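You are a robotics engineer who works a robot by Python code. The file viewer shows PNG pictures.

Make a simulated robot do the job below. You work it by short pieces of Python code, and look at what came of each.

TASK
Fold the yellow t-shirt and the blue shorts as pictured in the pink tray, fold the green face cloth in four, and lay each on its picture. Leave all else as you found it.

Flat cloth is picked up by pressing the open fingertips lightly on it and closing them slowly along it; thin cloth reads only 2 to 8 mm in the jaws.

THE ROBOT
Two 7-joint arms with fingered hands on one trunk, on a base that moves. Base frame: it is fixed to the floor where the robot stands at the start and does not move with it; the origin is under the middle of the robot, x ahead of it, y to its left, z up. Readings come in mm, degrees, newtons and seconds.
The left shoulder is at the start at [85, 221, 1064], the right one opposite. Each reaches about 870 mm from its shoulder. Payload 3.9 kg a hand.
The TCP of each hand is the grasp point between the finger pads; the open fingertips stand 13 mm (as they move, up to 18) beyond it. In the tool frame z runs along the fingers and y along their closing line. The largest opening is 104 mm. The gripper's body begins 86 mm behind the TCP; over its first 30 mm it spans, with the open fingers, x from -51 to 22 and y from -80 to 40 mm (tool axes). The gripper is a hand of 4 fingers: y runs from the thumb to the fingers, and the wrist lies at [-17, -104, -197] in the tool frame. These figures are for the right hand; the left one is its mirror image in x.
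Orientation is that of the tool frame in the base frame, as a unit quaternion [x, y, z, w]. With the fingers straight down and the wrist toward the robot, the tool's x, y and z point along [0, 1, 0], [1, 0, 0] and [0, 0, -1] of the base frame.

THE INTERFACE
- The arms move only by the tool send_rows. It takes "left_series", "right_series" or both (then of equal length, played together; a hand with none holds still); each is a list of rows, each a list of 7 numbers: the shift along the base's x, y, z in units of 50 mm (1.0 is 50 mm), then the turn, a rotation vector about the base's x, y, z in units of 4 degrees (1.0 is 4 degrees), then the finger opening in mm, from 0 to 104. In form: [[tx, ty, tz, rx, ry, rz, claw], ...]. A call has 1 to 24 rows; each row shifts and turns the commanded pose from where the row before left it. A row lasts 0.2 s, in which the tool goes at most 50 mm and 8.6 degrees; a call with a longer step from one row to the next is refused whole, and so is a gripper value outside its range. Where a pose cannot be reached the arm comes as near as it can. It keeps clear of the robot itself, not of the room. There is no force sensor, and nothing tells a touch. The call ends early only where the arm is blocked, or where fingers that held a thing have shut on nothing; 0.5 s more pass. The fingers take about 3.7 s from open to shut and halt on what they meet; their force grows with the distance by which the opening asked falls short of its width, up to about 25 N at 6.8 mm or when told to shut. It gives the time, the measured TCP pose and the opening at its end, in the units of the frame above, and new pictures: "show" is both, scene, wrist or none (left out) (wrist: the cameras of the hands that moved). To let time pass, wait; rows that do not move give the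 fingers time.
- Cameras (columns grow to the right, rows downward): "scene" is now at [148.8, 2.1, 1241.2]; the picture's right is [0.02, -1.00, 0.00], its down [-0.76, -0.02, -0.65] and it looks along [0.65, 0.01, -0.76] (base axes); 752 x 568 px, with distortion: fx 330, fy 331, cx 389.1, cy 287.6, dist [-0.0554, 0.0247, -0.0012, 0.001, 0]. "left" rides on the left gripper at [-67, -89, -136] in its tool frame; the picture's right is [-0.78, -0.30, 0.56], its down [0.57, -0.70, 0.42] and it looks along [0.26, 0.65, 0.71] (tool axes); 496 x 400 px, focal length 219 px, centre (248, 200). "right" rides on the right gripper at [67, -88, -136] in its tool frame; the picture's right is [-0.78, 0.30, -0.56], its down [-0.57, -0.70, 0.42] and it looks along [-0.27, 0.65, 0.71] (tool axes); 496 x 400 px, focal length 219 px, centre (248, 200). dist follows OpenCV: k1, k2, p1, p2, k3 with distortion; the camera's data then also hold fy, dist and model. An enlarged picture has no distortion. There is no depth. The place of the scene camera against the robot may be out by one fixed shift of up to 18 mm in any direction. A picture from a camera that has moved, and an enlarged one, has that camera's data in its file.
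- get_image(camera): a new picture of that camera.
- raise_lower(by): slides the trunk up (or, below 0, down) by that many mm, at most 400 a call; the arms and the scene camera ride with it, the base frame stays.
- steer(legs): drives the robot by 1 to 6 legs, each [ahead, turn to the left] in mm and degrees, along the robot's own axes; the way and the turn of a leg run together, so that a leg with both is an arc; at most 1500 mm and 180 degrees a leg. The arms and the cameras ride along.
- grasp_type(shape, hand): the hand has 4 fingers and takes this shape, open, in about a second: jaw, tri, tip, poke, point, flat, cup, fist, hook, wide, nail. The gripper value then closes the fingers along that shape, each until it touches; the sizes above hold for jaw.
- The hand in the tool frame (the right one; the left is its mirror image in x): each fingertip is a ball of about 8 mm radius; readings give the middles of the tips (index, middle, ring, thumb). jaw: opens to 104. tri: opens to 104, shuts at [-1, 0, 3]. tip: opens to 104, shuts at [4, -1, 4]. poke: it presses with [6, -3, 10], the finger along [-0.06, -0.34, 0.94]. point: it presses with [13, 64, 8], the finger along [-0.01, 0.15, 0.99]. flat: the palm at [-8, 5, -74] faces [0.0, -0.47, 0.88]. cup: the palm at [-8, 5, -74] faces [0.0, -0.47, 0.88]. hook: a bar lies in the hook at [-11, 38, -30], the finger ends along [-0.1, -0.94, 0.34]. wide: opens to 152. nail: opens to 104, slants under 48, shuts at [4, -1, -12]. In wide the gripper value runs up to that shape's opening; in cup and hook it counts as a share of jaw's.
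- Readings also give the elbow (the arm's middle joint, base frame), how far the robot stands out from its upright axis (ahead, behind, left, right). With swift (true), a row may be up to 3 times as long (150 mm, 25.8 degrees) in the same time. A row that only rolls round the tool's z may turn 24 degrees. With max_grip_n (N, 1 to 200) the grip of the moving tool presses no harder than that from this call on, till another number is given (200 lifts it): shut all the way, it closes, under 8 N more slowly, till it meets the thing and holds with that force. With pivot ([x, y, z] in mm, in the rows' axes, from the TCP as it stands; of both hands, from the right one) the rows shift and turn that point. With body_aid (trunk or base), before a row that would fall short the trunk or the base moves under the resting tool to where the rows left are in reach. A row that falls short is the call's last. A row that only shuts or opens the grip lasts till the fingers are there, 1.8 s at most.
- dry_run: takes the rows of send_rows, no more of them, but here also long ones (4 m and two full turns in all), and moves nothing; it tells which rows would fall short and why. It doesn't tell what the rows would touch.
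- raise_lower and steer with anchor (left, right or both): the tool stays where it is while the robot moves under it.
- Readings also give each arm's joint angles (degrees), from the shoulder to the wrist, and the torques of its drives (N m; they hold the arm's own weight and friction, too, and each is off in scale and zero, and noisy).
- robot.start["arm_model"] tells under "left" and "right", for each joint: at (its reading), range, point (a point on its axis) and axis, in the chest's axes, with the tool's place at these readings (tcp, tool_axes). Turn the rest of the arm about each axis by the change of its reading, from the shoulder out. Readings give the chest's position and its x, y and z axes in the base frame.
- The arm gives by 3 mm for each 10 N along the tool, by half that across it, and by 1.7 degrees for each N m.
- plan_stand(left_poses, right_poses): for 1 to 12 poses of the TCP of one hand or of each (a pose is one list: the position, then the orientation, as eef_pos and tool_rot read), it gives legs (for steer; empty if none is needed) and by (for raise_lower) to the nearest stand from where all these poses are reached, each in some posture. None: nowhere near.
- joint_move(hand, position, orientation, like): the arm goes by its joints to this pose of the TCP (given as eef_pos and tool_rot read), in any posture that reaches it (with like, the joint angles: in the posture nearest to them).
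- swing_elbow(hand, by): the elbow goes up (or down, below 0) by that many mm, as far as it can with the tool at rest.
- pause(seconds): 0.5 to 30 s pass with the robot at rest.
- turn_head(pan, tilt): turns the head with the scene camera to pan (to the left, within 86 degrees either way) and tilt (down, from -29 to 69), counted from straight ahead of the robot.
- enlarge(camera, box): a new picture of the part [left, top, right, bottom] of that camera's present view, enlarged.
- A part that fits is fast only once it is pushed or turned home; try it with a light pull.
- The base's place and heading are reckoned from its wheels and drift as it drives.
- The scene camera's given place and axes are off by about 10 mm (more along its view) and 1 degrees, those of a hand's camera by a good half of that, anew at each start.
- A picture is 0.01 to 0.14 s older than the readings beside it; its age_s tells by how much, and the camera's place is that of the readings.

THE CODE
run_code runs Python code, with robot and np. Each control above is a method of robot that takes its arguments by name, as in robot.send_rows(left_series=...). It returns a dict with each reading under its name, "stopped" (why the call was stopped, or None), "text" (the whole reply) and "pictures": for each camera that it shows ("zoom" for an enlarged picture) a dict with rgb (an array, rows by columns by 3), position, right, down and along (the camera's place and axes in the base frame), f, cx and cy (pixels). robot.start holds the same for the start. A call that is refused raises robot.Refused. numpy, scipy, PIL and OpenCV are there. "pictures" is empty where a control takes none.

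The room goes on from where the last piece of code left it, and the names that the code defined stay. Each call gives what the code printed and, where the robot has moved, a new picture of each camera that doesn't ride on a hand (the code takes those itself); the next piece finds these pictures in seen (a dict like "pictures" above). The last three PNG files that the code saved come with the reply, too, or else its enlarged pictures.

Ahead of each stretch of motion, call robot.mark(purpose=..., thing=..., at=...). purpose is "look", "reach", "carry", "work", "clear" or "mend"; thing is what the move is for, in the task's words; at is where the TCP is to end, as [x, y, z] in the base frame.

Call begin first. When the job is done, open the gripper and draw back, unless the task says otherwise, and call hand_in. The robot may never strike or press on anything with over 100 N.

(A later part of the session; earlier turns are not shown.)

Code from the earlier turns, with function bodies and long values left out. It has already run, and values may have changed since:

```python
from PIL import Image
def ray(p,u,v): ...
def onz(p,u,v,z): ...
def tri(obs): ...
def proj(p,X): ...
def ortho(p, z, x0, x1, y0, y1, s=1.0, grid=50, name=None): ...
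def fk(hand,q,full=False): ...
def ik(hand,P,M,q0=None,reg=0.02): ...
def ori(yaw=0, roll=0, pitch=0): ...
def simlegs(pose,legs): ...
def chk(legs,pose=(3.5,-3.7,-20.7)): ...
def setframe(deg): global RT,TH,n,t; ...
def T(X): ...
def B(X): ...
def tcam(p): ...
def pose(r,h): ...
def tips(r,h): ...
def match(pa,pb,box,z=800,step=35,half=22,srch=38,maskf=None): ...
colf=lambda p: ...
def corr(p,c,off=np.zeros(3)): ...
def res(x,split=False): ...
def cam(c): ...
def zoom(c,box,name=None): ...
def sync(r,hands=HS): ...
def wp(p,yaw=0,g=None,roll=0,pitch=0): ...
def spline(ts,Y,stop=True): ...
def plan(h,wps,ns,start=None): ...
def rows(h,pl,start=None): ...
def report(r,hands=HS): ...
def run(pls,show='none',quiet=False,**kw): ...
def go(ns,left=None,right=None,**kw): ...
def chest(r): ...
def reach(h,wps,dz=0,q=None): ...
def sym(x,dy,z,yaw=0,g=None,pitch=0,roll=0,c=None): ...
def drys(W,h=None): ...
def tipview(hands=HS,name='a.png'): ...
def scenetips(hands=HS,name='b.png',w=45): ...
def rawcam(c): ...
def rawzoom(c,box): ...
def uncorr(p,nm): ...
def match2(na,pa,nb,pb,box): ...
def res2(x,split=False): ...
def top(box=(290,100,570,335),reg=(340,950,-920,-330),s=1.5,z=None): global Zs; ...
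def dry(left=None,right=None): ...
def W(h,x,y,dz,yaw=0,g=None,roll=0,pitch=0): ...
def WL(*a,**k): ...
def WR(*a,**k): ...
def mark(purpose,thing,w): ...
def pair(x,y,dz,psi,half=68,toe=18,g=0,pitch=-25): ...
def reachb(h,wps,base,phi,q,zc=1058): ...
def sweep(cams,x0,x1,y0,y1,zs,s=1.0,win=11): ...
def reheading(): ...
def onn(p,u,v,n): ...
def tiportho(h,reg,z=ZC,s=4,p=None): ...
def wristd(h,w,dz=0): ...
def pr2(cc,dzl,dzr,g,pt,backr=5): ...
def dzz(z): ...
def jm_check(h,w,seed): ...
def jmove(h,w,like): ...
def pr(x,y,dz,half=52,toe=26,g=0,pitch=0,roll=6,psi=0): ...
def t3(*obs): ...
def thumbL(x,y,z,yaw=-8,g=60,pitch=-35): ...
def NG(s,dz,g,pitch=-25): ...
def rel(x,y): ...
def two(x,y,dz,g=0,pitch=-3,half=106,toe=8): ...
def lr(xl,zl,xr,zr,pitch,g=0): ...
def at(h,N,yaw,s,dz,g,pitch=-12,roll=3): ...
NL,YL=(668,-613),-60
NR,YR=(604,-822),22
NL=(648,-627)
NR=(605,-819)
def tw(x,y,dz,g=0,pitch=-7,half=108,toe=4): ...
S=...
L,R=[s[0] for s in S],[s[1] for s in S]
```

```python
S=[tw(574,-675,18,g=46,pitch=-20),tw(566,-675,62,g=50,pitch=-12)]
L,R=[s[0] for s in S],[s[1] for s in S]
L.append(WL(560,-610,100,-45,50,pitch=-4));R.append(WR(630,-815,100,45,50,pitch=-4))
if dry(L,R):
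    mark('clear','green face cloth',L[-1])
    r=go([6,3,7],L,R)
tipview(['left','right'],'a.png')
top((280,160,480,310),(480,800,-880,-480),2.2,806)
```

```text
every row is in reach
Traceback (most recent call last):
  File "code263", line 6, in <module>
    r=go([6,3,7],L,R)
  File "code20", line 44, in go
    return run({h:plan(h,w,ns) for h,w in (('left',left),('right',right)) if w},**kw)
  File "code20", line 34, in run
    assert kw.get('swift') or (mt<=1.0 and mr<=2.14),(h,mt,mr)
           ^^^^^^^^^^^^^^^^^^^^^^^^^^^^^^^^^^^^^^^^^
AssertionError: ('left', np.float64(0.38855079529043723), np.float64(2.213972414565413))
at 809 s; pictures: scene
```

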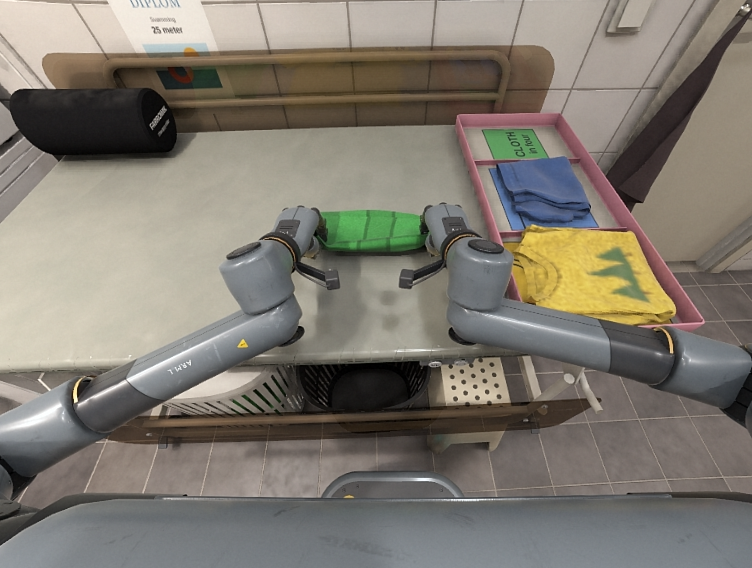

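```python
r=go([6,3,8],L,R)
tipview(['left','right'],'a.png')
top((280,160,480,310),(480,800,-880,-480),2.2,806)
```

```text
left P [ 567.  -609.9  916.2] err [-0.   0.2  0.2] rot [-0.1 -0.   0. ] gap 48.4 tipz [914.6 914.  917.6 911.2]
   tips [[-10.1, 32.7, 4.0], [10.7, 33.0, 4.6], [31.2, 31.8, 0.8], [-0.9, -33.5, 2.6]] q [38.1, 61.9, -34.4, 128.1, 63.5, -66.0, 20.5] tq [12.99, 6.38, 6.14, 1.61, -1.44, 0.71, 0.0] elbow [ 274. -258. 1010.]
right P [ 632.  -817.1  911.8] err [-0.5  0.4  0.8] rot [-0.1 -0.   0.2] gap 49.1 tipz [910.1 909.2 914.1 906.3]
   tips [[10.2, 32.1, 3.9], [-11.3, 34.1, 5.0], [-31.8, 32.6, 0.0], [0.2, -34.8, 3.1]] q [52.7, 61.3, -46.9, 112.6, 71.6, -58.3, 12.9] tq [14.3, 7.04, 8.95, 1.72, -1.05, 0.49, 0.12] elbow [  299. -1142.  1047.]
at 813 s; pictures: scene, a.png, b.png, o.png
```

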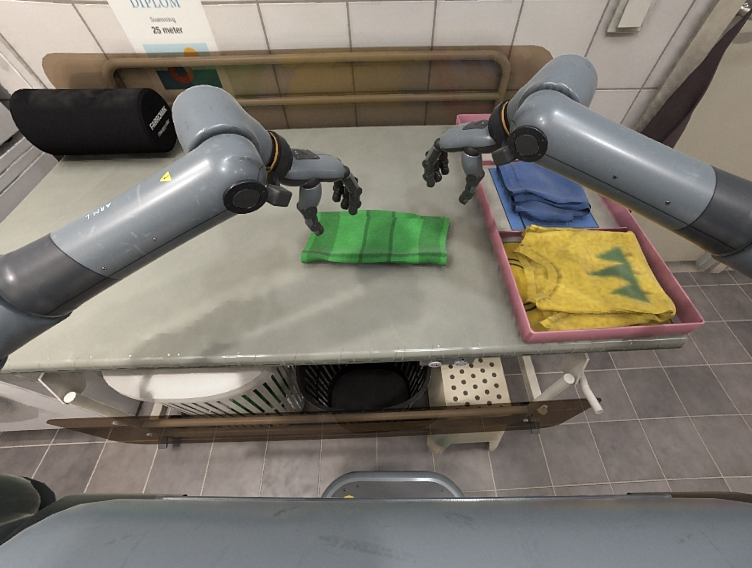

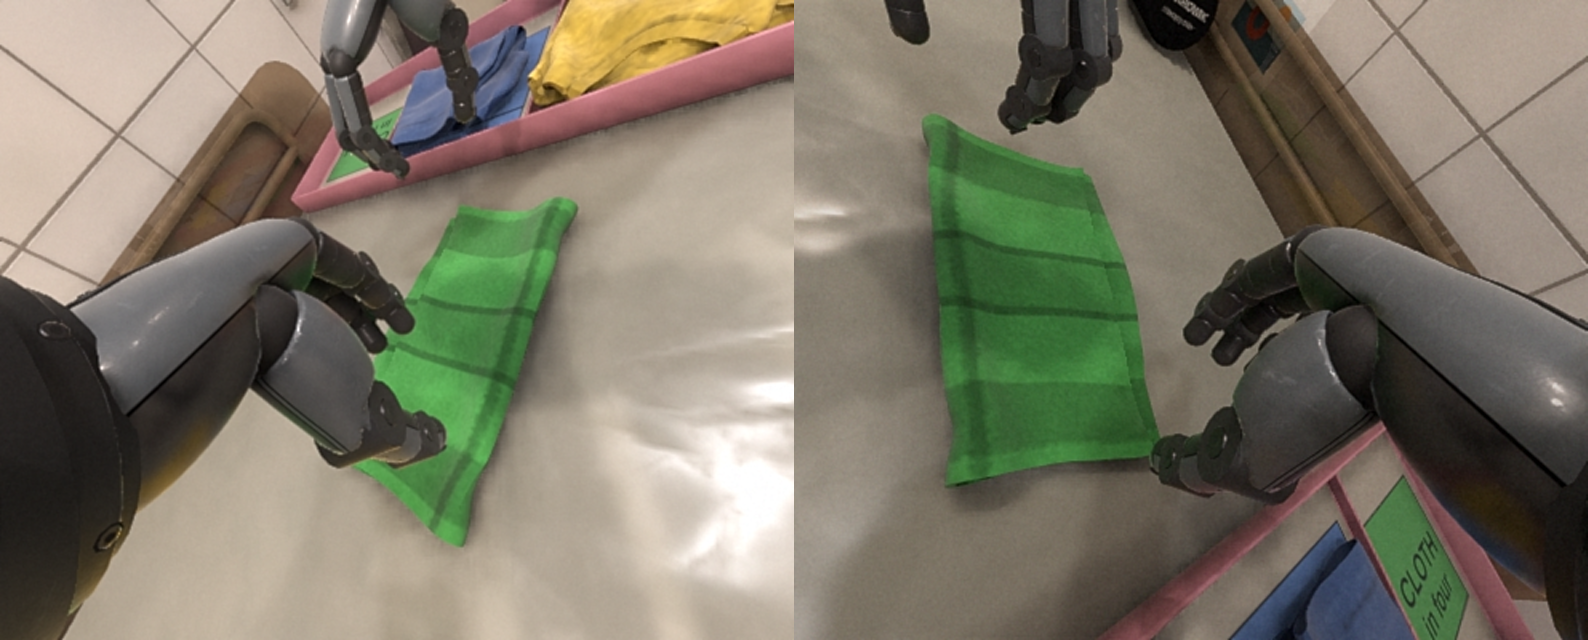

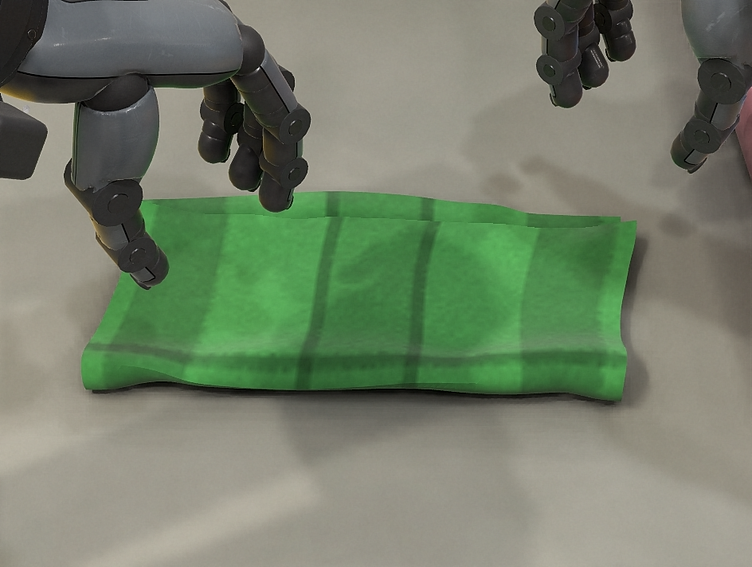

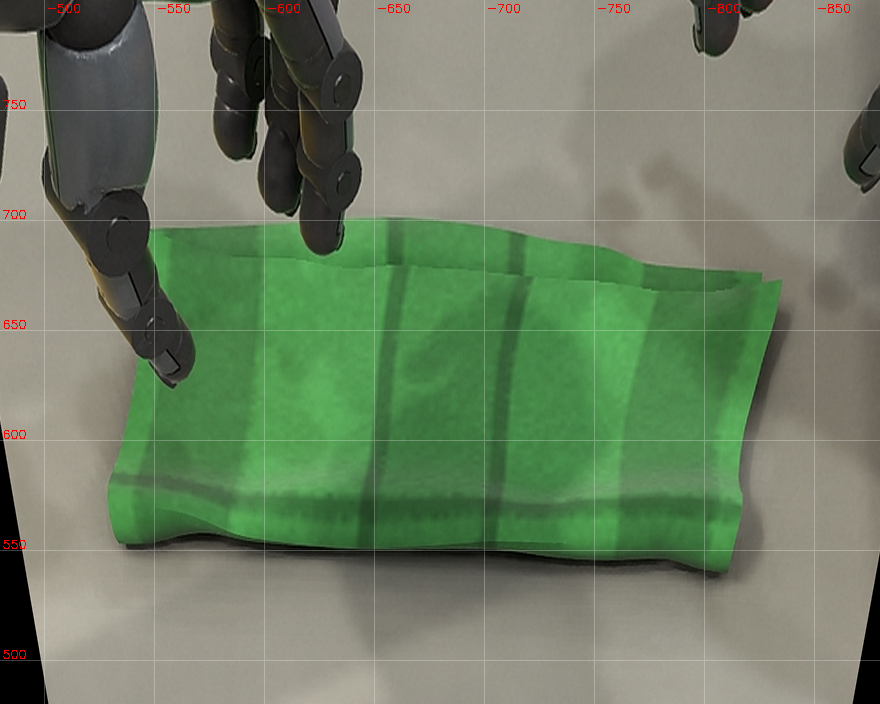

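```python
L=[WL(556,-730,80,-75,48,pitch=2,roll=0),WL(558,-792,42,-95,48,pitch=5,roll=2)]
R=[WR(648,-812,80,68,48,pitch=-4,roll=2),WR(649,-806,42,85,48,pitch=-5,roll=3)]
print(L[-1][1].round(2),R[-1][1].round(2))
Lf=[WL(560,-785,2,-95,0,pitch=5,roll=2),WL(564,-700,70,-93,0,pitch=-5,roll=2),WL(570,-605,30,-92,0,pitch=-22,roll=2)]
Rf=[WR(650,-800,-2,85,0,pitch=-5,roll=3),WR(656,-712,70,87,0,pitch=3,roll=3),WR(664,-618,30,88,0,pitch=15,roll=3)]
dry(L+Lf,R+Rf)
if dry(L,R):
    mark('reach','green face cloth',L[-1])
    r=go([6,4],L,R)
tipview(['left','right'],'a.png')
b=tiportho('left',(510,700,-890,-700),z=806,s=3.8)
a=tiportho('right',(510,700,-890,-700),z=806,s=3.8)
Image.fromarray(np.hstack([b,a])).save('o.png')
```

```text
[[ 1.   -0.08  0.04]
 [-0.09 -0.99  0.08]
 [ 0.03 -0.09 -1.  ]] [[-0.99  0.09 -0.04]
 [ 0.09  0.99  0.09]
 [ 0.05  0.09 -0.99]]
every row is in reach
every row is in reach
left P [ 564.7 -792.7  857.3] err [-0.3 -0.6 -0.7] rot [-0.1 -0.  -0.2] gap 48.2 tipz [850.2 850.2 854.9 856.8]
   tips [[-10.1, 32.7, 4.0], [10.6, 32.8, 4.7], [31.2, 31.8, 0.8], [-0.3, -32.5, 3.3]] q [62.3, 29.6, -53.5, 95.6, 80.8, -73.3, -25.8] tq [17.02, 3.88, 6.54, 2.64, -0.8, 0.57, -0.02] elbow [ 386. -419. 1007.]
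right P [ 650.2 -807.9  854.1] err [-1.3  0.6  1.1] rot [-0.   0.3  0.1] gap 48.3 tipz [853.6 852.4 855.4 848.3]
   tips [[10.2, 32.1, 3.9], [-11.3, 32.1, 3.9], [-32.4, 31.6, -0.4], [-0.2, -32.8, 3.0]] q [57.6, 44.9, -44.1, 80.8, 102.2, -73.5, -48.2] tq [16.81, 6.93, 8.28, 3.17, 0.08, 0.24, 0.14] elbow [  347. -1078.  1023.]
at 815 s; pictures: scene, a.png, o.png
```

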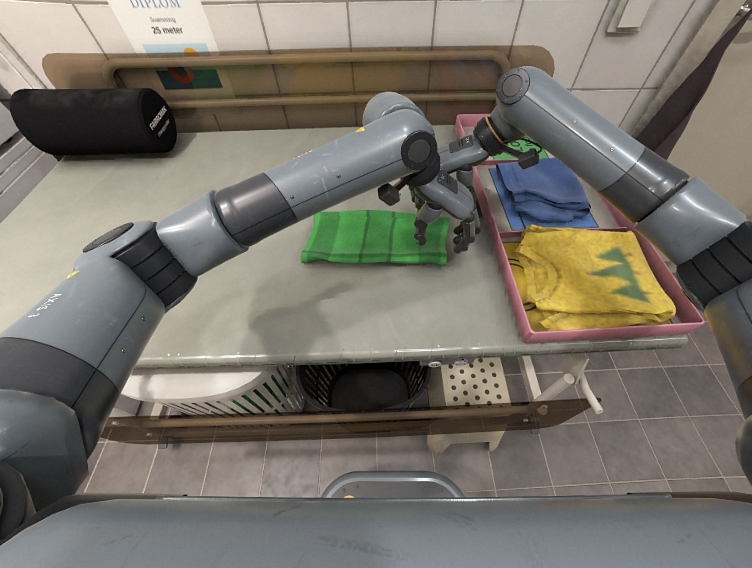

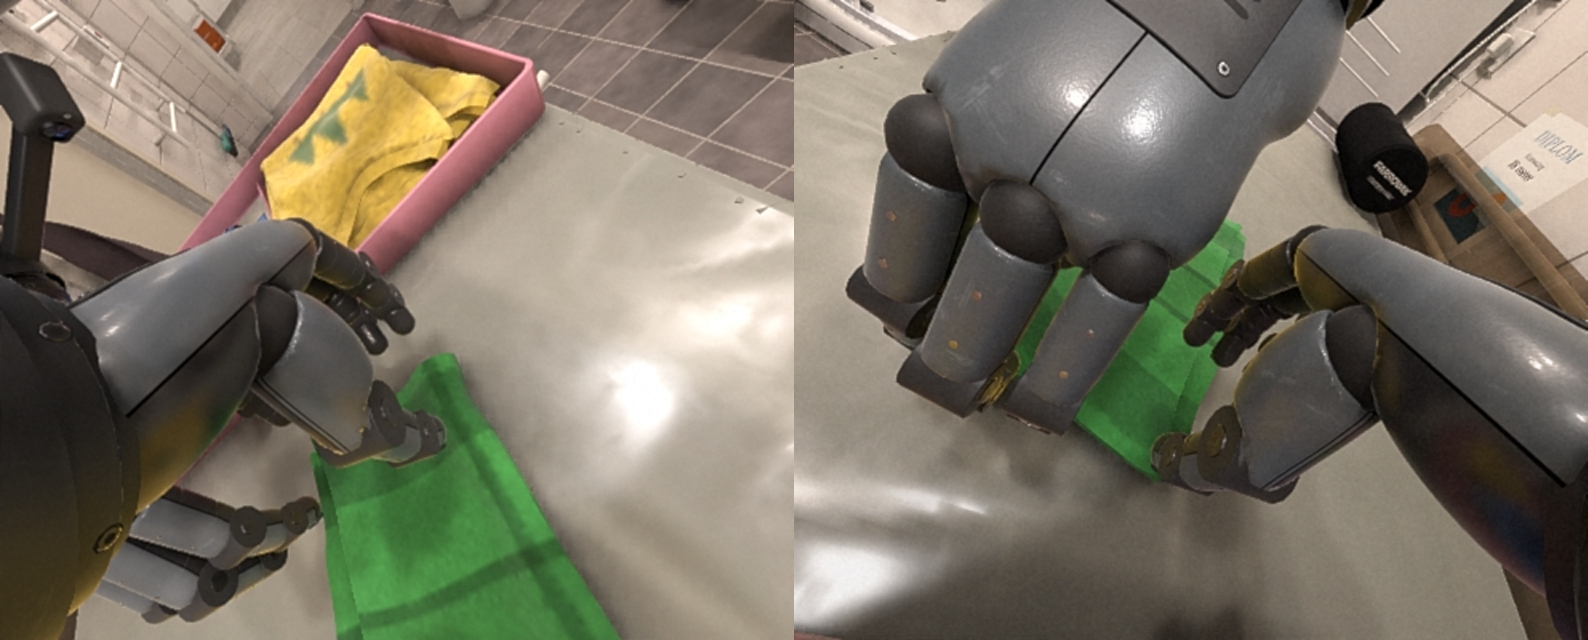

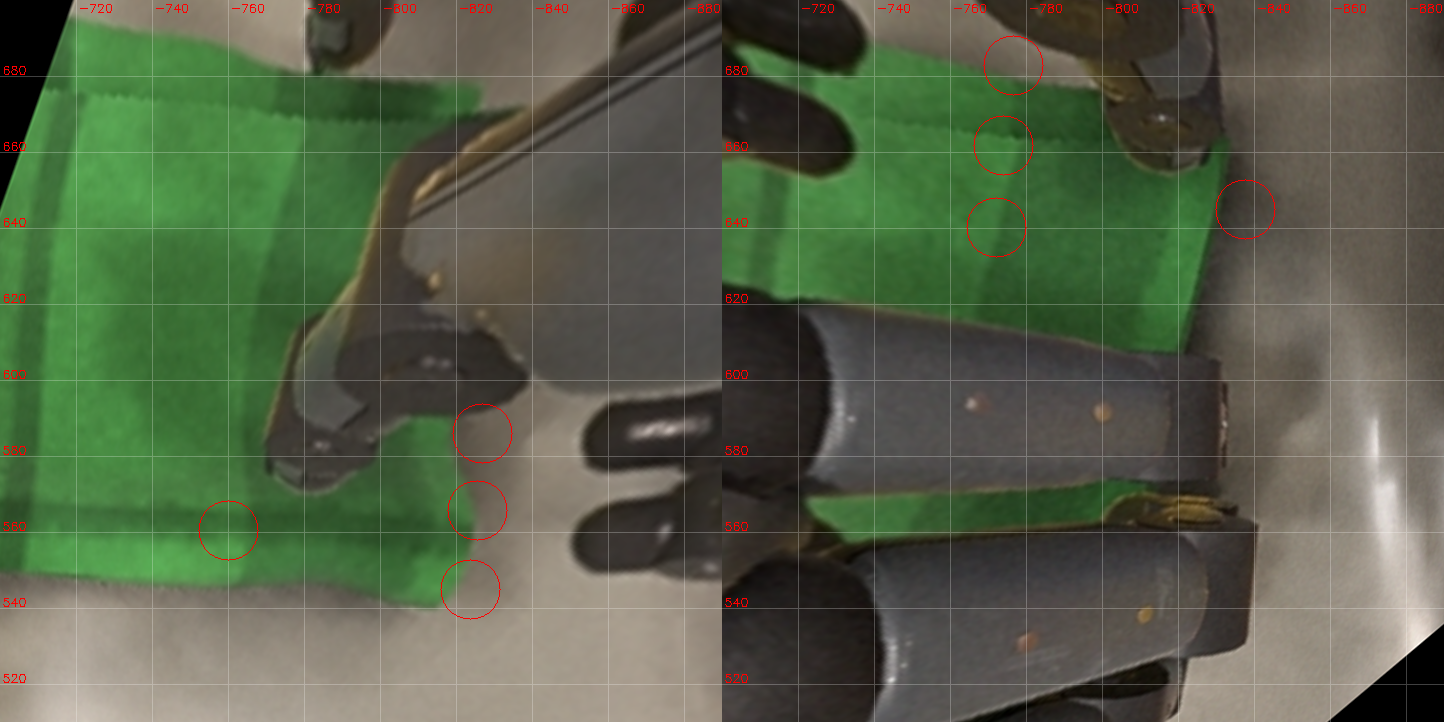

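```python
L=[WL(560,-797,16,-95,50,pitch=5,roll=1),WL(560,-797,2,-95,50,pitch=5,roll=1)]
R=[WR(645,-809,14,85,50,pitch=-5,roll=3),WR(645,-809,-2.5,85,50,pitch=-5,roll=3)]
if dry(L,R):
    r=go([2,3],L,R)
    L=[WL(560,-793,-0.5,-95,18,pitch=4,roll=1)];R=[WR(645,-803,-4,85,18,pitch=-4,roll=3)]
    r=go([8],L,R)
tipview(['left','right'],'a.png')
Zs=zoom('scene',(370,190,490,280),'b.png')
```

```text
every row is in reach
left P [ 566.1 -797.5  817.9] err [-0.9 -0.4 -0.1] rot [-0.2 -0.2 -0.1] gap 49.3 tipz [810.9 811.1 815.1 817.5]
   tips [[-10.1, 32.7, 4.0], [10.8, 32.5, 4.3], [31.2, 31.8, 0.8], [0.2, -34.1, 3.3]] q [60.2, 27.3, -55.9, 92.0, 79.0, -70.5, -28.1] tq [17.07, 3.15, 6.19, 3.09, -0.5, 0.35, -0.02] elbow [ 381. -427.  992.]
right P [ 647.2 -810.5  810.7] err [-0.2  1.   2.2] rot [ 0.2  0.1 -0.1] gap 49.7 tipz [811.4 808.7 811.6 804.7]
   tips [[9.8, 33.4, 2.9], [-10.9, 33.0, 4.4], [-31.9, 33.0, 0.3], [-0.2, -32.8, 3.0]] q [54.9, 44.2, -46.6, 79.4, 101.7, -69.9, -51.6] tq [15.13, 7.86, 7.16, 3.46, -0.21, 0.14, 0.15] elbow [  341. -1077.  1008.]
left P [ 566.1 -794.5  816.9] err [-0.9 -1.4  1.4] rot [-0.2  0.  -0.2] gap 16.2 tipz [812.9 813.3 815.8 817.2]
   tips [[-7.7, 14.8, 2.9], [10.5, 16.5, 2.7], [30.4, 11.8, 0.8], [0.1, -6.2, 0.1]] q [59.3, 27.9, -55.2, 92.3, 79.8, -70.1, -29.1] tq [15.51, 2.66, 5.19, 2.22, -0.62, 0.1, -0.11] elbow [ 379. -423.  989.]
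right P [ 647.1 -805.5  811. ] err [-0.3  0.1  4. ] rot [ 0.1 -0.2 -0. ] gap 17.6 tipz [809.3 809.4 810.4 810.8]
   tips [[8.1, 14.4, 3.1], [-10.8, 17.9, 2.4], [-30.5, 12.9, 0.0], [0.3, -6.9, -0.3]] q [55.6, 43.6, -47.4, 79.7, 100.5, -69.7, -50.3] tq [14.16, 7.38, 5.72, 2.78, -0.48, -0.1, 0.09] elbow [  344. -1075.  1009.]
at 819 s; pictures: scene, a.png, b.png
```

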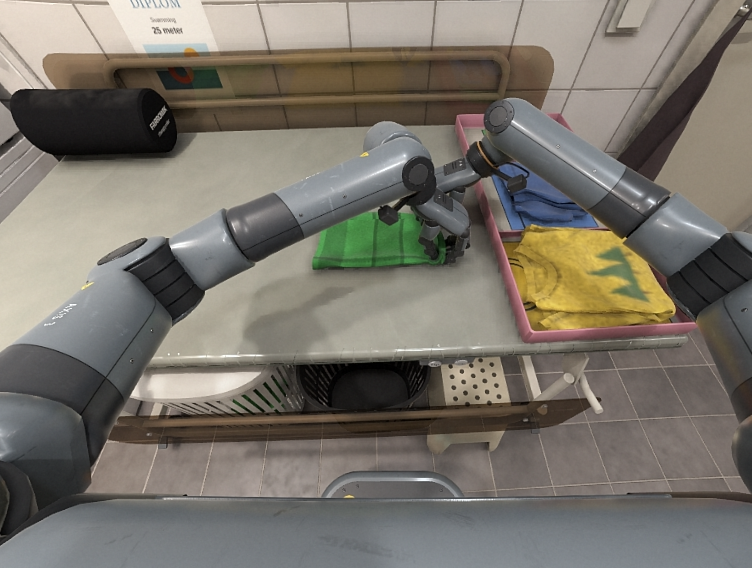

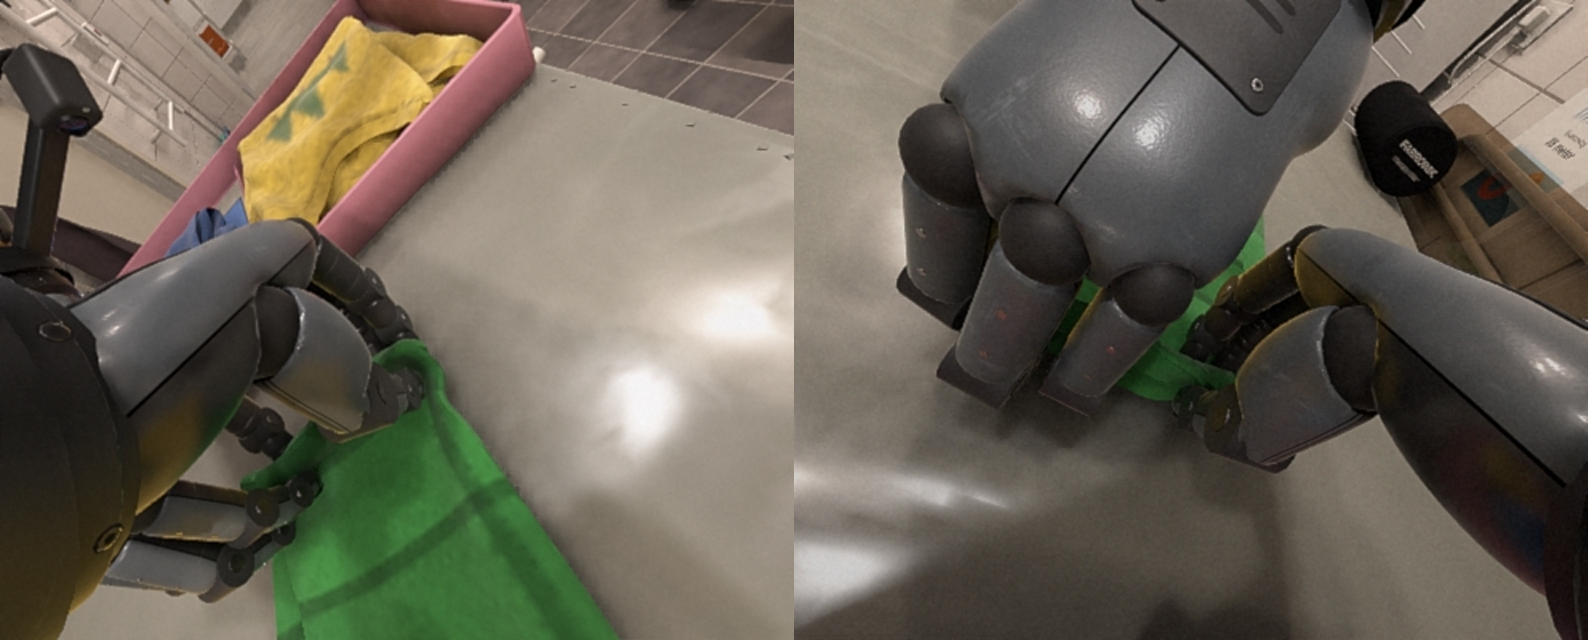

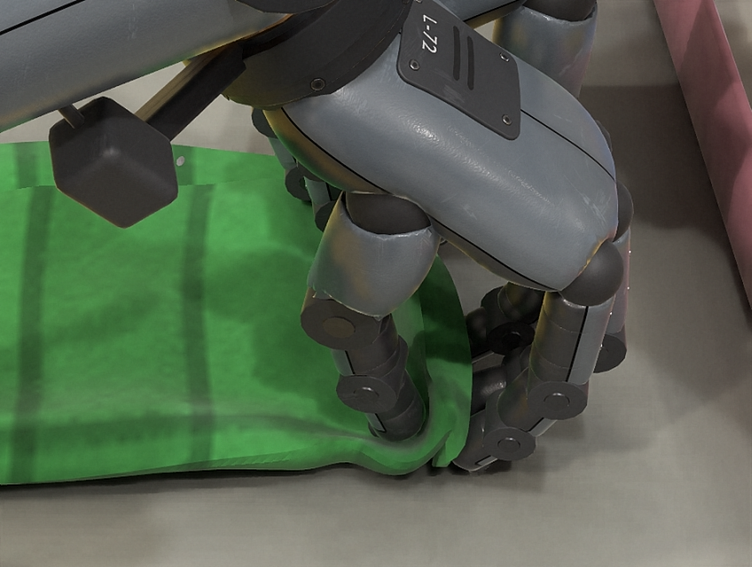

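```python
L=[WL(560,-792,-1.5,-95,0,pitch=3,roll=1)]*2;R=[WR(645,-802,-4,85,0,pitch=-3,roll=3)]*2
r=go([4,3],L,R)
L=[WL(561,-786,22,-95,0,pitch=2,roll=1),WL(563,-762,52,-94,0,pitch=0,roll=1)];R=[WR(646,-796,24,85,0,pitch=-2,roll=3),WR(649,-772,55,86,0,pitch=0,roll=3)]
mark('work','green face cloth',WL(570,-620,30,-92))
r=go([3,3],L,R)
tipview(['left','right'],'a.png')
top((290,160,490,310),(480,800,-900,-500),2.2,806)
```

```text
left P [ 566.1 -793.6  816.9] err [-0.9 -1.4  2.4] rot [ 0.2 -0.2 -0.2] gap 6.6 tipz [812.  813.2 817.  815.8]
   tips [[-8.0, 10.5, 4.2], [11.3, 10.8, 3.3], [29.4, 6.8, 0.1], [0.5, -7.5, 1.5]] q [58.9, 28.3, -54.9, 92.6, 79.9, -69.6, -29.5] tq [15.13, 2.03, 4.59, 2.62, -0.42, 0.14, -0.09] elbow [ 378. -420.  988.]
right P [ 646.7 -803.9  811.5] err [-0.8  0.7  4.5] rot [ 0.3 -0.  -0.3] gap 9.8 tipz [808.1 807.3 810.7 809.4]
   tips [[8.0, 12.0, 4.5], [-10.9, 16.2, 4.6], [-29.3, 9.6, -0.2], [-1.0, -7.4, 1.6]] q [56.1, 43.4, -47.8, 79.8, 100.0, -70.0, -49.3] tq [12.82, 6.54, 4.59, 2.37, -0.5, -0.31, 0.04] elbow [  346. -1073.  1010.]
left P [ 569.7 -762.1  868.2] err [-0.3  0.   0.2] rot [0.1 0.2 0.3] gap 4.9 tipz [864.8 864.2 867.5 866.7]
   tips [[-7.1, 11.6, 3.3], [11.6, 11.0, 4.1], [29.5, 4.9, 1.1], [0.5, -7.5, 1.5]] q [58.2, 34.5, -48.3, 98.7, 84.9, -72.8, -28.6] tq [16.44, 4.12, 6.63, 2.53, -0.32, 0.42, 0.0] elbow [ 373. -389. 1000.]
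right P [ 650.7 -773.8  867.1] err [-0.7  0.7  1.1] rot [ 0.  -0.   0.1] gap 8.3 tipz [863.  862.3 866.2 865.4]
   tips [[8.0, 12.0, 4.5], [-10.9, 14.1, 4.2], [-29.5, 7.7, -0.6], [-1.0, -7.4, 1.6]] q [63.1, 41.2, -48.1, 80.2, 98.6, -75.1, -42.8] tq [16.73, 7.0, 8.53, 2.95, -0.19, 0.34, 0.06] elbow [  365. -1054.  1036.]
at 823 s; pictures: scene, a.png, b.png, o.png
```

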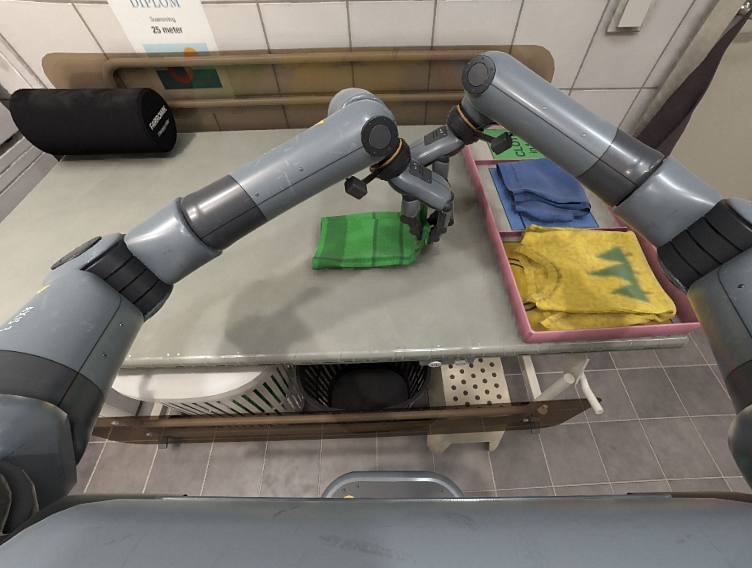

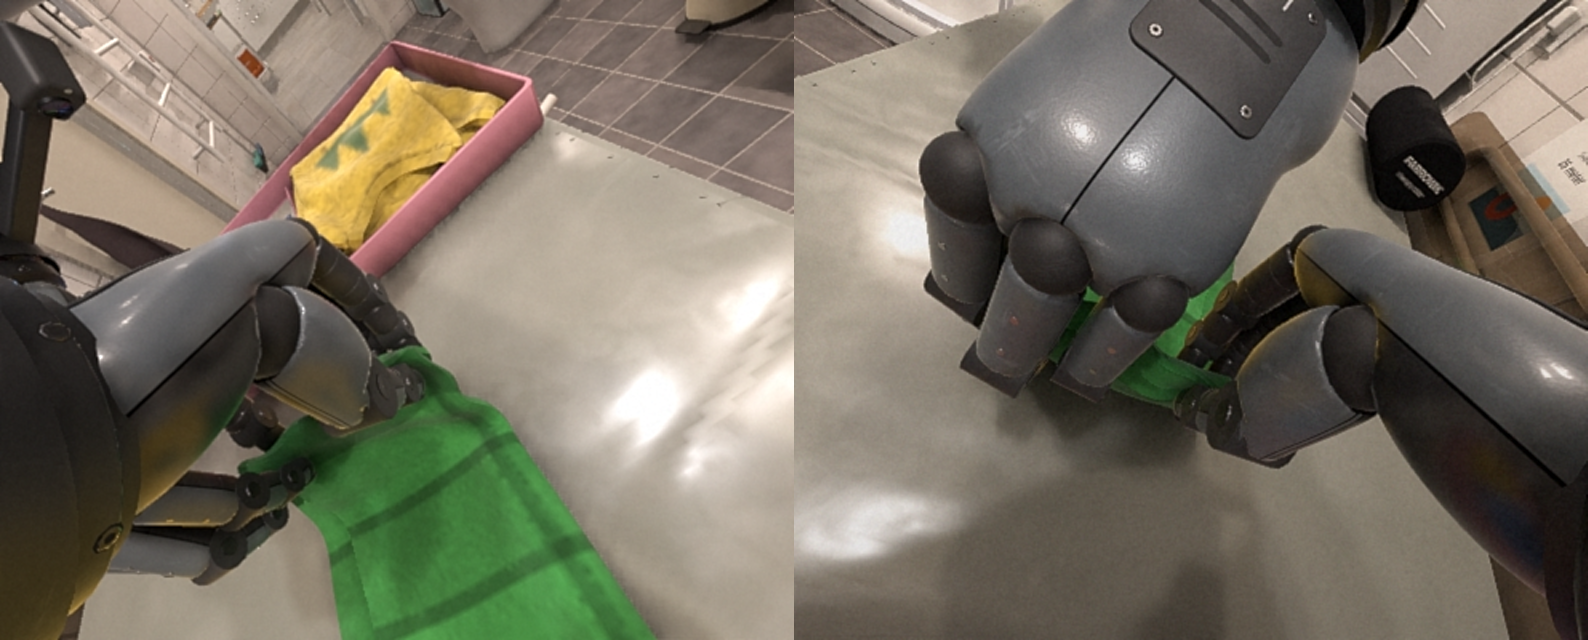

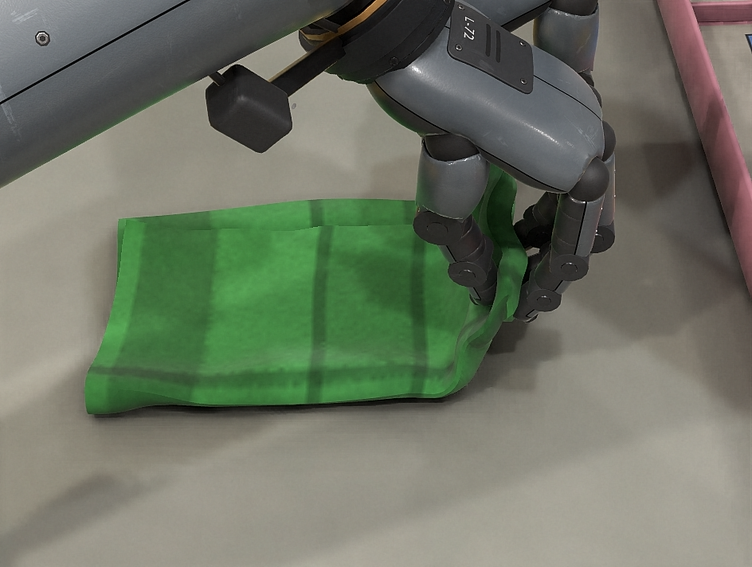

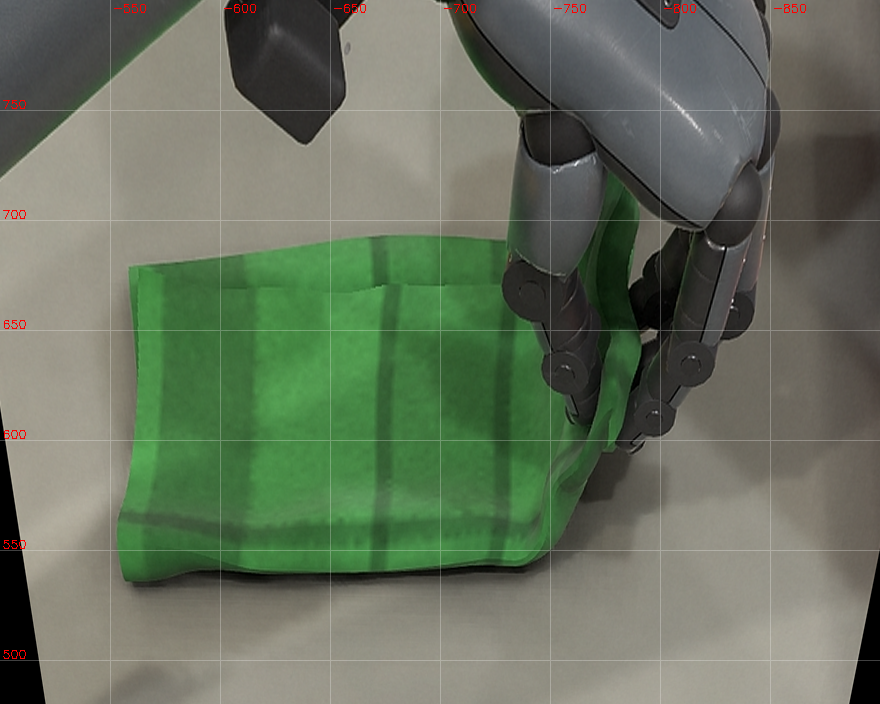

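```python
def f2(t,dz,p,g=0,nl=557,nr=644): return WL(nl,t,dz,-92,g,pitch=-p*1.3,roll=1),WR(nr,t-8,dz+3,88,g,pitch=p,roll=3)
S=[f2(-725,66,3,nl=561,nr=647),f2(-685,66,8,nl=559,nr=645),f2(-654,52,13),f2(-636,36,17)]
L,R=[s[0] for s in S],[s[1] for s in S]
e=f2(-590,36,10,g=30)
if dry(L+[e[0]],R+[e[1]]):
    r=go([3,3,3,3],L,R)
tipview(['left','right'],'a.png')
top((290,160,490,310),(480,800,-840,-440),2.2,815)
```

```text
every row is in reach
left P [ 564.2 -637.3  851.2] err [ 0.2 -1.2 -0.8] rot [-0.  -0.1  0.2] gap 4.1 tipz [852.4 851.8 852.6 847.8]
   tips [[-7.1, 11.6, 3.3], [11.6, 11.0, 4.1], [29.5, 4.9, 1.1], [0.1, -6.1, 1.2]] q [33.5, 49.3, -27.5, 104.2, 106.7, -67.3, -54.1] tq [14.88, 7.14, 5.7, 3.08, 0.23, 0.33, 0.0] elbow [ 280. -293.  956.]
right P [ 646.2 -645.8  850.9] err [-0.3  0.8  0.9] rot [-0.   0.1 -0.2] gap 6.4 tipz [844.4 843.6 846.4 851.5]
   tips [[8.2, 10.6, 4.0], [-11.1, 12.5, 3.2], [-29.9, 6.9, 0.9], [-0.9, -8.8, 2.0]] q [78.9, 17.1, -61.4, 60.4, 88.7, -79.2, -33.5] tq [18.09, 6.11, 6.77, 1.97, -0.8, 0.08, 0.14] elbow [ 403. -916. 1065.]
at 826 s; pictures: scene, a.png, b.png, o.png
```

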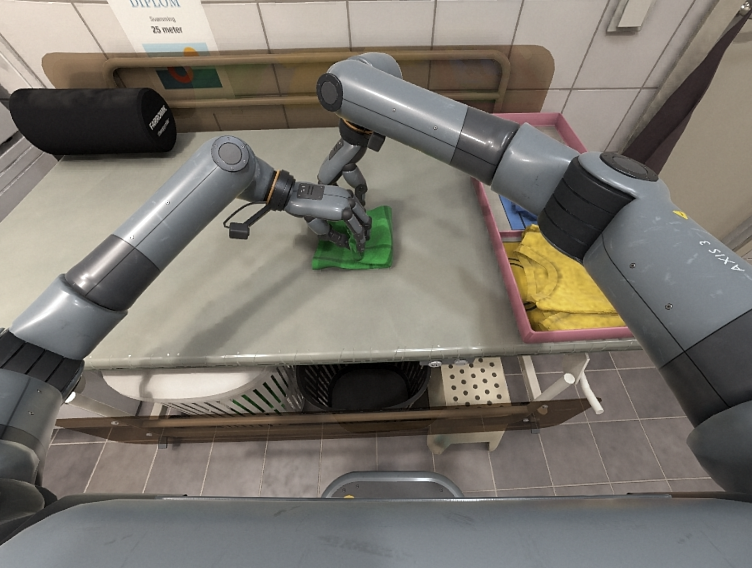

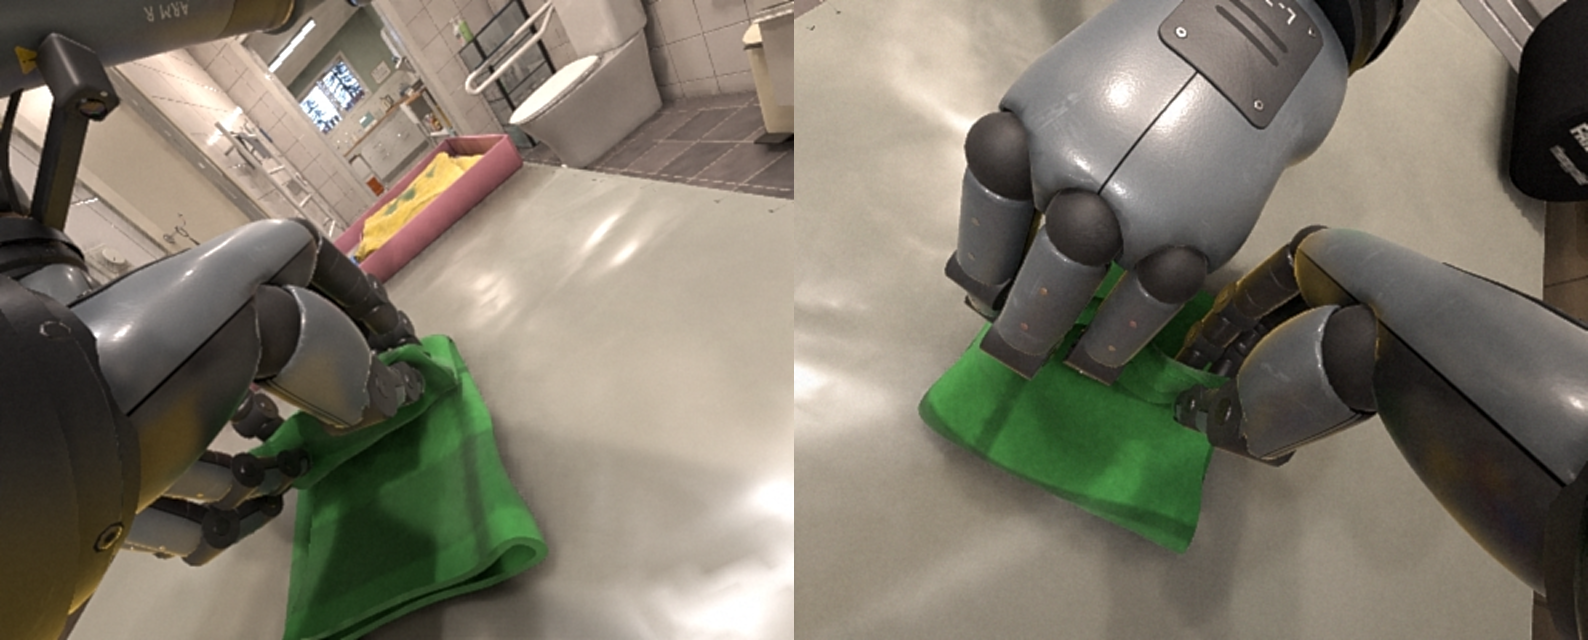

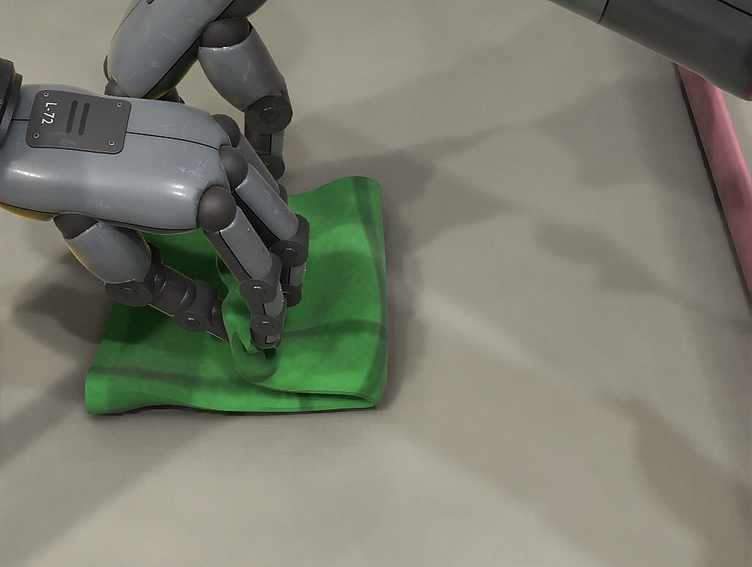

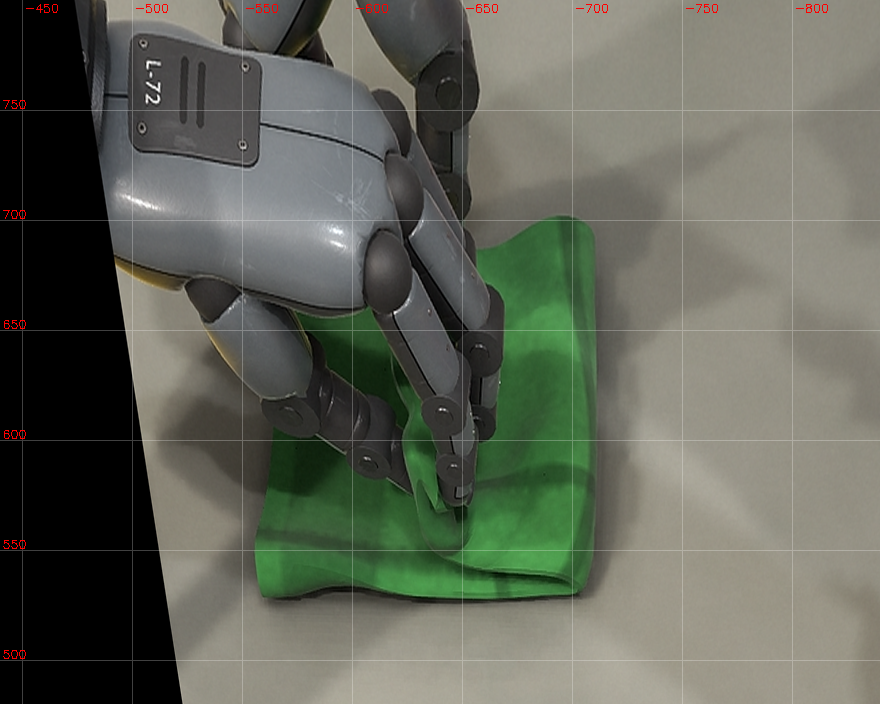

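```python
S=[f2(-619,30,18,nl=555),f2(-611,33,16,26,nl=555),f2(-585,34,9,36,nl=555)]
L,R=[s[0] for s in S],[s[1] for s in S]
if dry(L,R):
    mark('work','green face cloth',L[0])
    r=go([3,4,3],L,R)
tipview(['left','right'],'a.png')
top((290,160,490,310),(480,800,-840,-440),2.2,815)
```

```text
every row is in reach
left P [ 561.4 -585.   849.9] err [-0.6  0.1 -0.1] rot [-0.1  0.   0. ] gap 32.8 tipz [851.6 851.7 855.5 840.9]
   tips [[-9.1, 25.2, 3.4], [11.0, 26.1, 3.8], [32.5, 26.4, 0.4], [-0.1, -26.3, 3.7]] q [35.0, 56.1, -28.5, 106.4, 104.4, -71.8, -51.5] tq [14.59, 8.15, 6.44, 2.66, -0.02, 0.53, -0.08] elbow [ 275. -271.  982.]
right P [ 646.5 -594.9  848.8] err [0.1 0.7 0.8] rot [-0.   0.3 -0.1] gap 34.3 tipz [841.9 840.2 843.1 850.1]
   tips [[9.3, 24.9, 3.6], [-10.5, 25.8, 4.0], [-31.6, 26.1, -0.2], [-0.1, -26.5, 2.9]] q [78.4, 11.9, -58.2, 55.4, 89.4, -73.8, -35.4] tq [17.22, 4.54, 6.65, 2.87, -0.28, 0.3, 0.11] elbow [ 400. -892. 1057.]
at 828 s; pictures: scene, a.png, b.png, o.png
```

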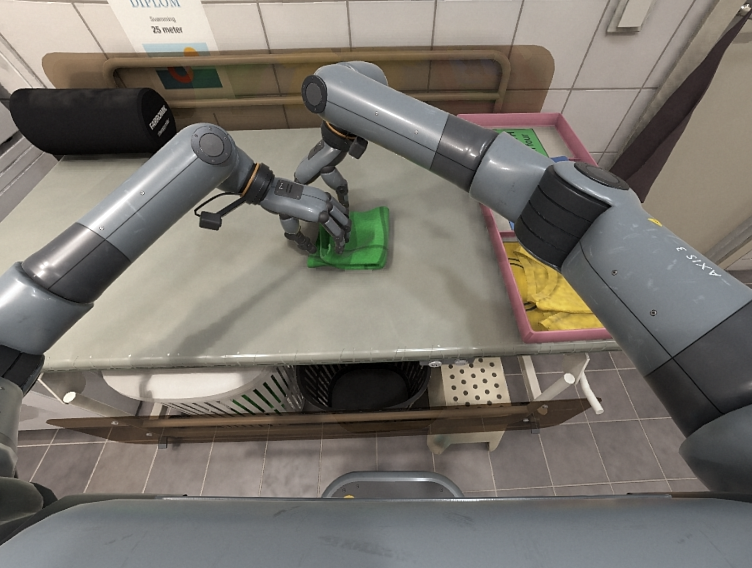

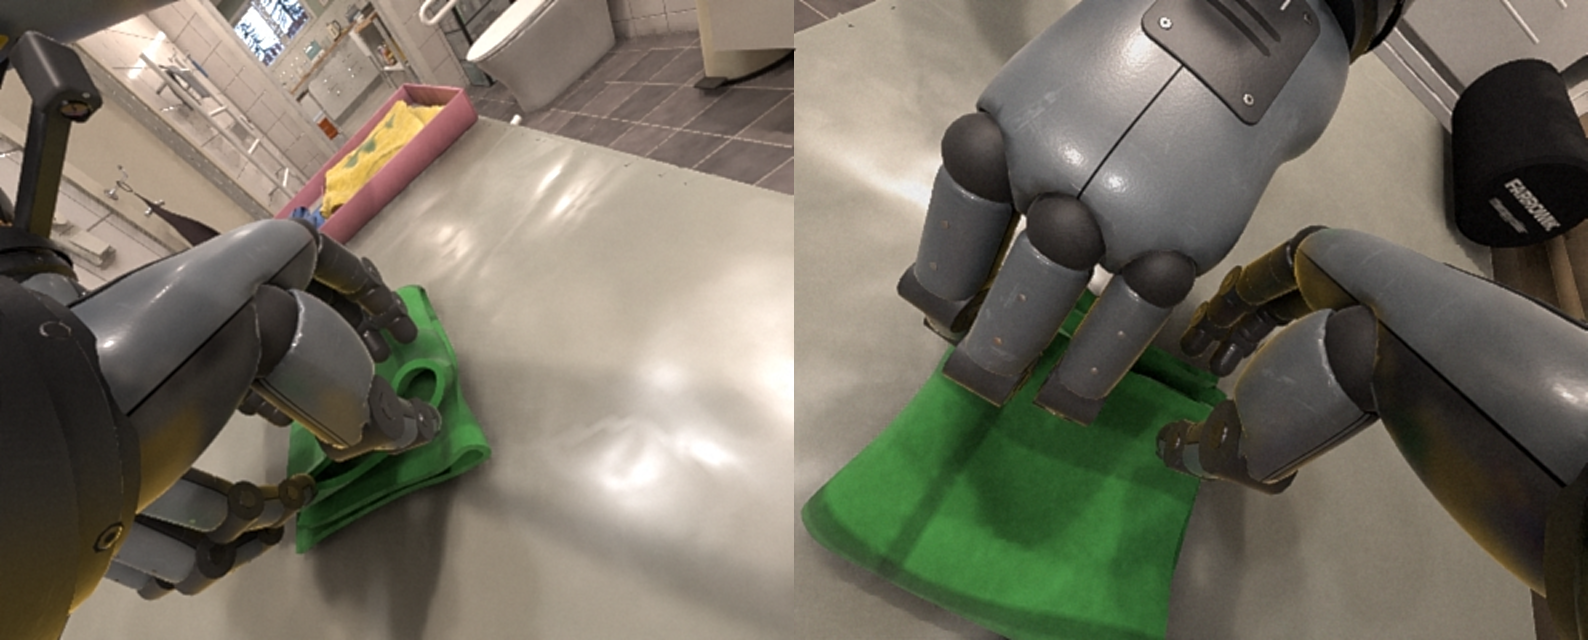

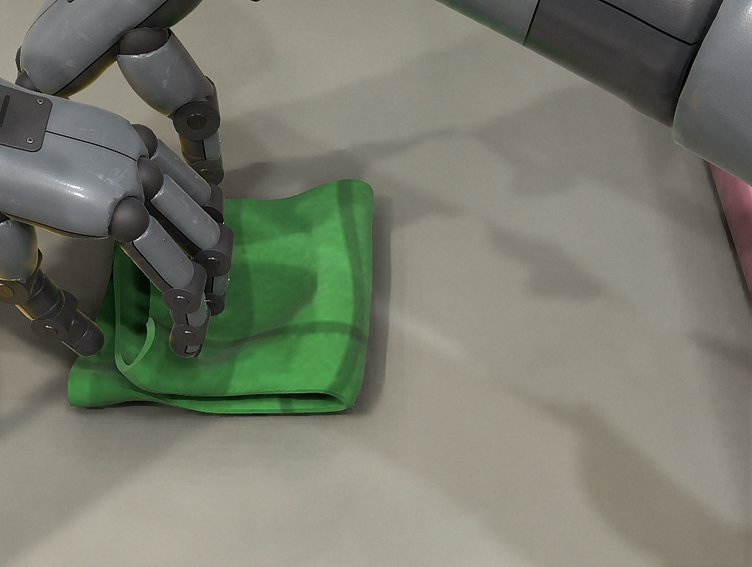

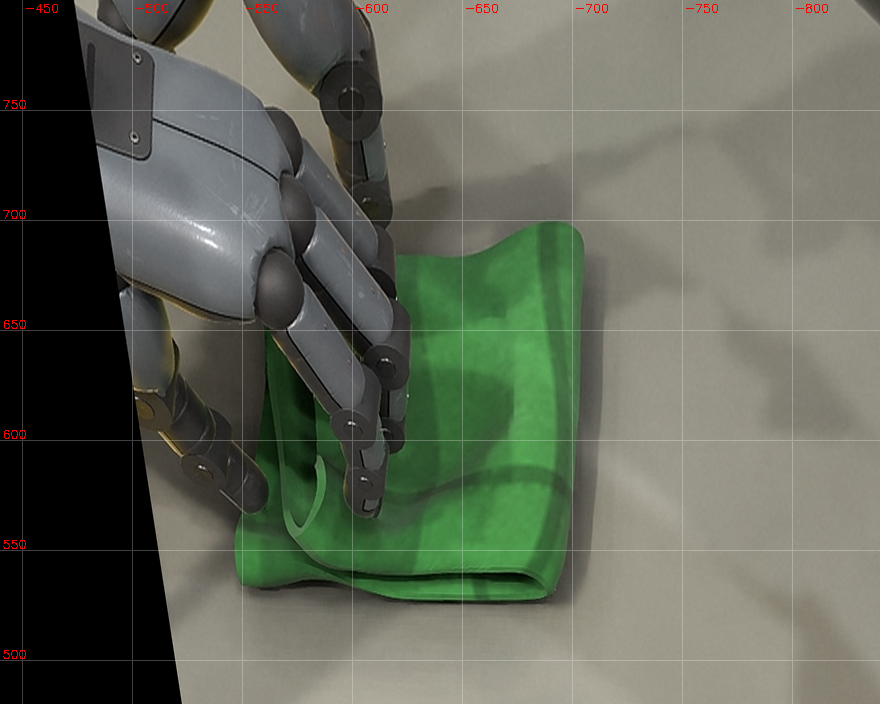

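```python
L=[WL(552,-562,25,-92,36,pitch=-6,roll=1),WL(552,-541,20,-92,36,pitch=-3,roll=1),WL(545,-520,60,-85,36,pitch=-3),WL(510,-440,115,-55,36,pitch=-3)]
R=[WR(648,-590,55,86,38,pitch=4,roll=3),WR(645,-610,85,80,44,pitch=0),WR(630,-680,105,62,50,pitch=-3),WR(600,-790,120,30,56,pitch=-6)]
if dry(L,R):
    mark('clear','green face cloth',L[-1])
    r=go([3,3,4,6],L,R)
tipview(['left','right'],'a.png')
top((290,190,430,295),(480,760,-760,-480),3,815)
```

```text
every row is in reach
left P [ 516.8 -441.1  930.4] err [-0.2 -1.  -0.6] rot [-0.2  0.   0.1] gap 33.0 tipz [928.  928.  931.4 925.3]
   tips [[-9.2, 26.1, 3.9], [11.0, 26.1, 3.8], [32.5, 26.4, 0.4], [-0.1, -26.3, 3.7]] q [2.4, 91.6, 3.8, 126.7, 107.8, -55.5, -19.9] tq [9.57, 12.66, 6.18, -0.27, -0.77, 0.52, -0.03] elbow [ 141. -195. 1109.]
right P [ 601.8 -791.6  932. ] err [-0.6  1.   1. ] rot [0.3 0.1 0.1] gap 55.2 tipz [931.3 932.1 935.8 924.4]
   tips [[10.2, 35.9, 4.6], [-11.1, 34.7, 3.5], [-33.3, 35.0, -0.3], [-0.9, -37.5, 3.7]] q [52.4, 62.2, -49.0, 123.9, 54.1, -63.7, 41.7] tq [12.96, 7.08, 8.75, 1.31, -1.2, 0.5, 0.13] elbow [  296. -1145.  1047.]
at 832 s; pictures: scene, a.png, b.png, o.png
```

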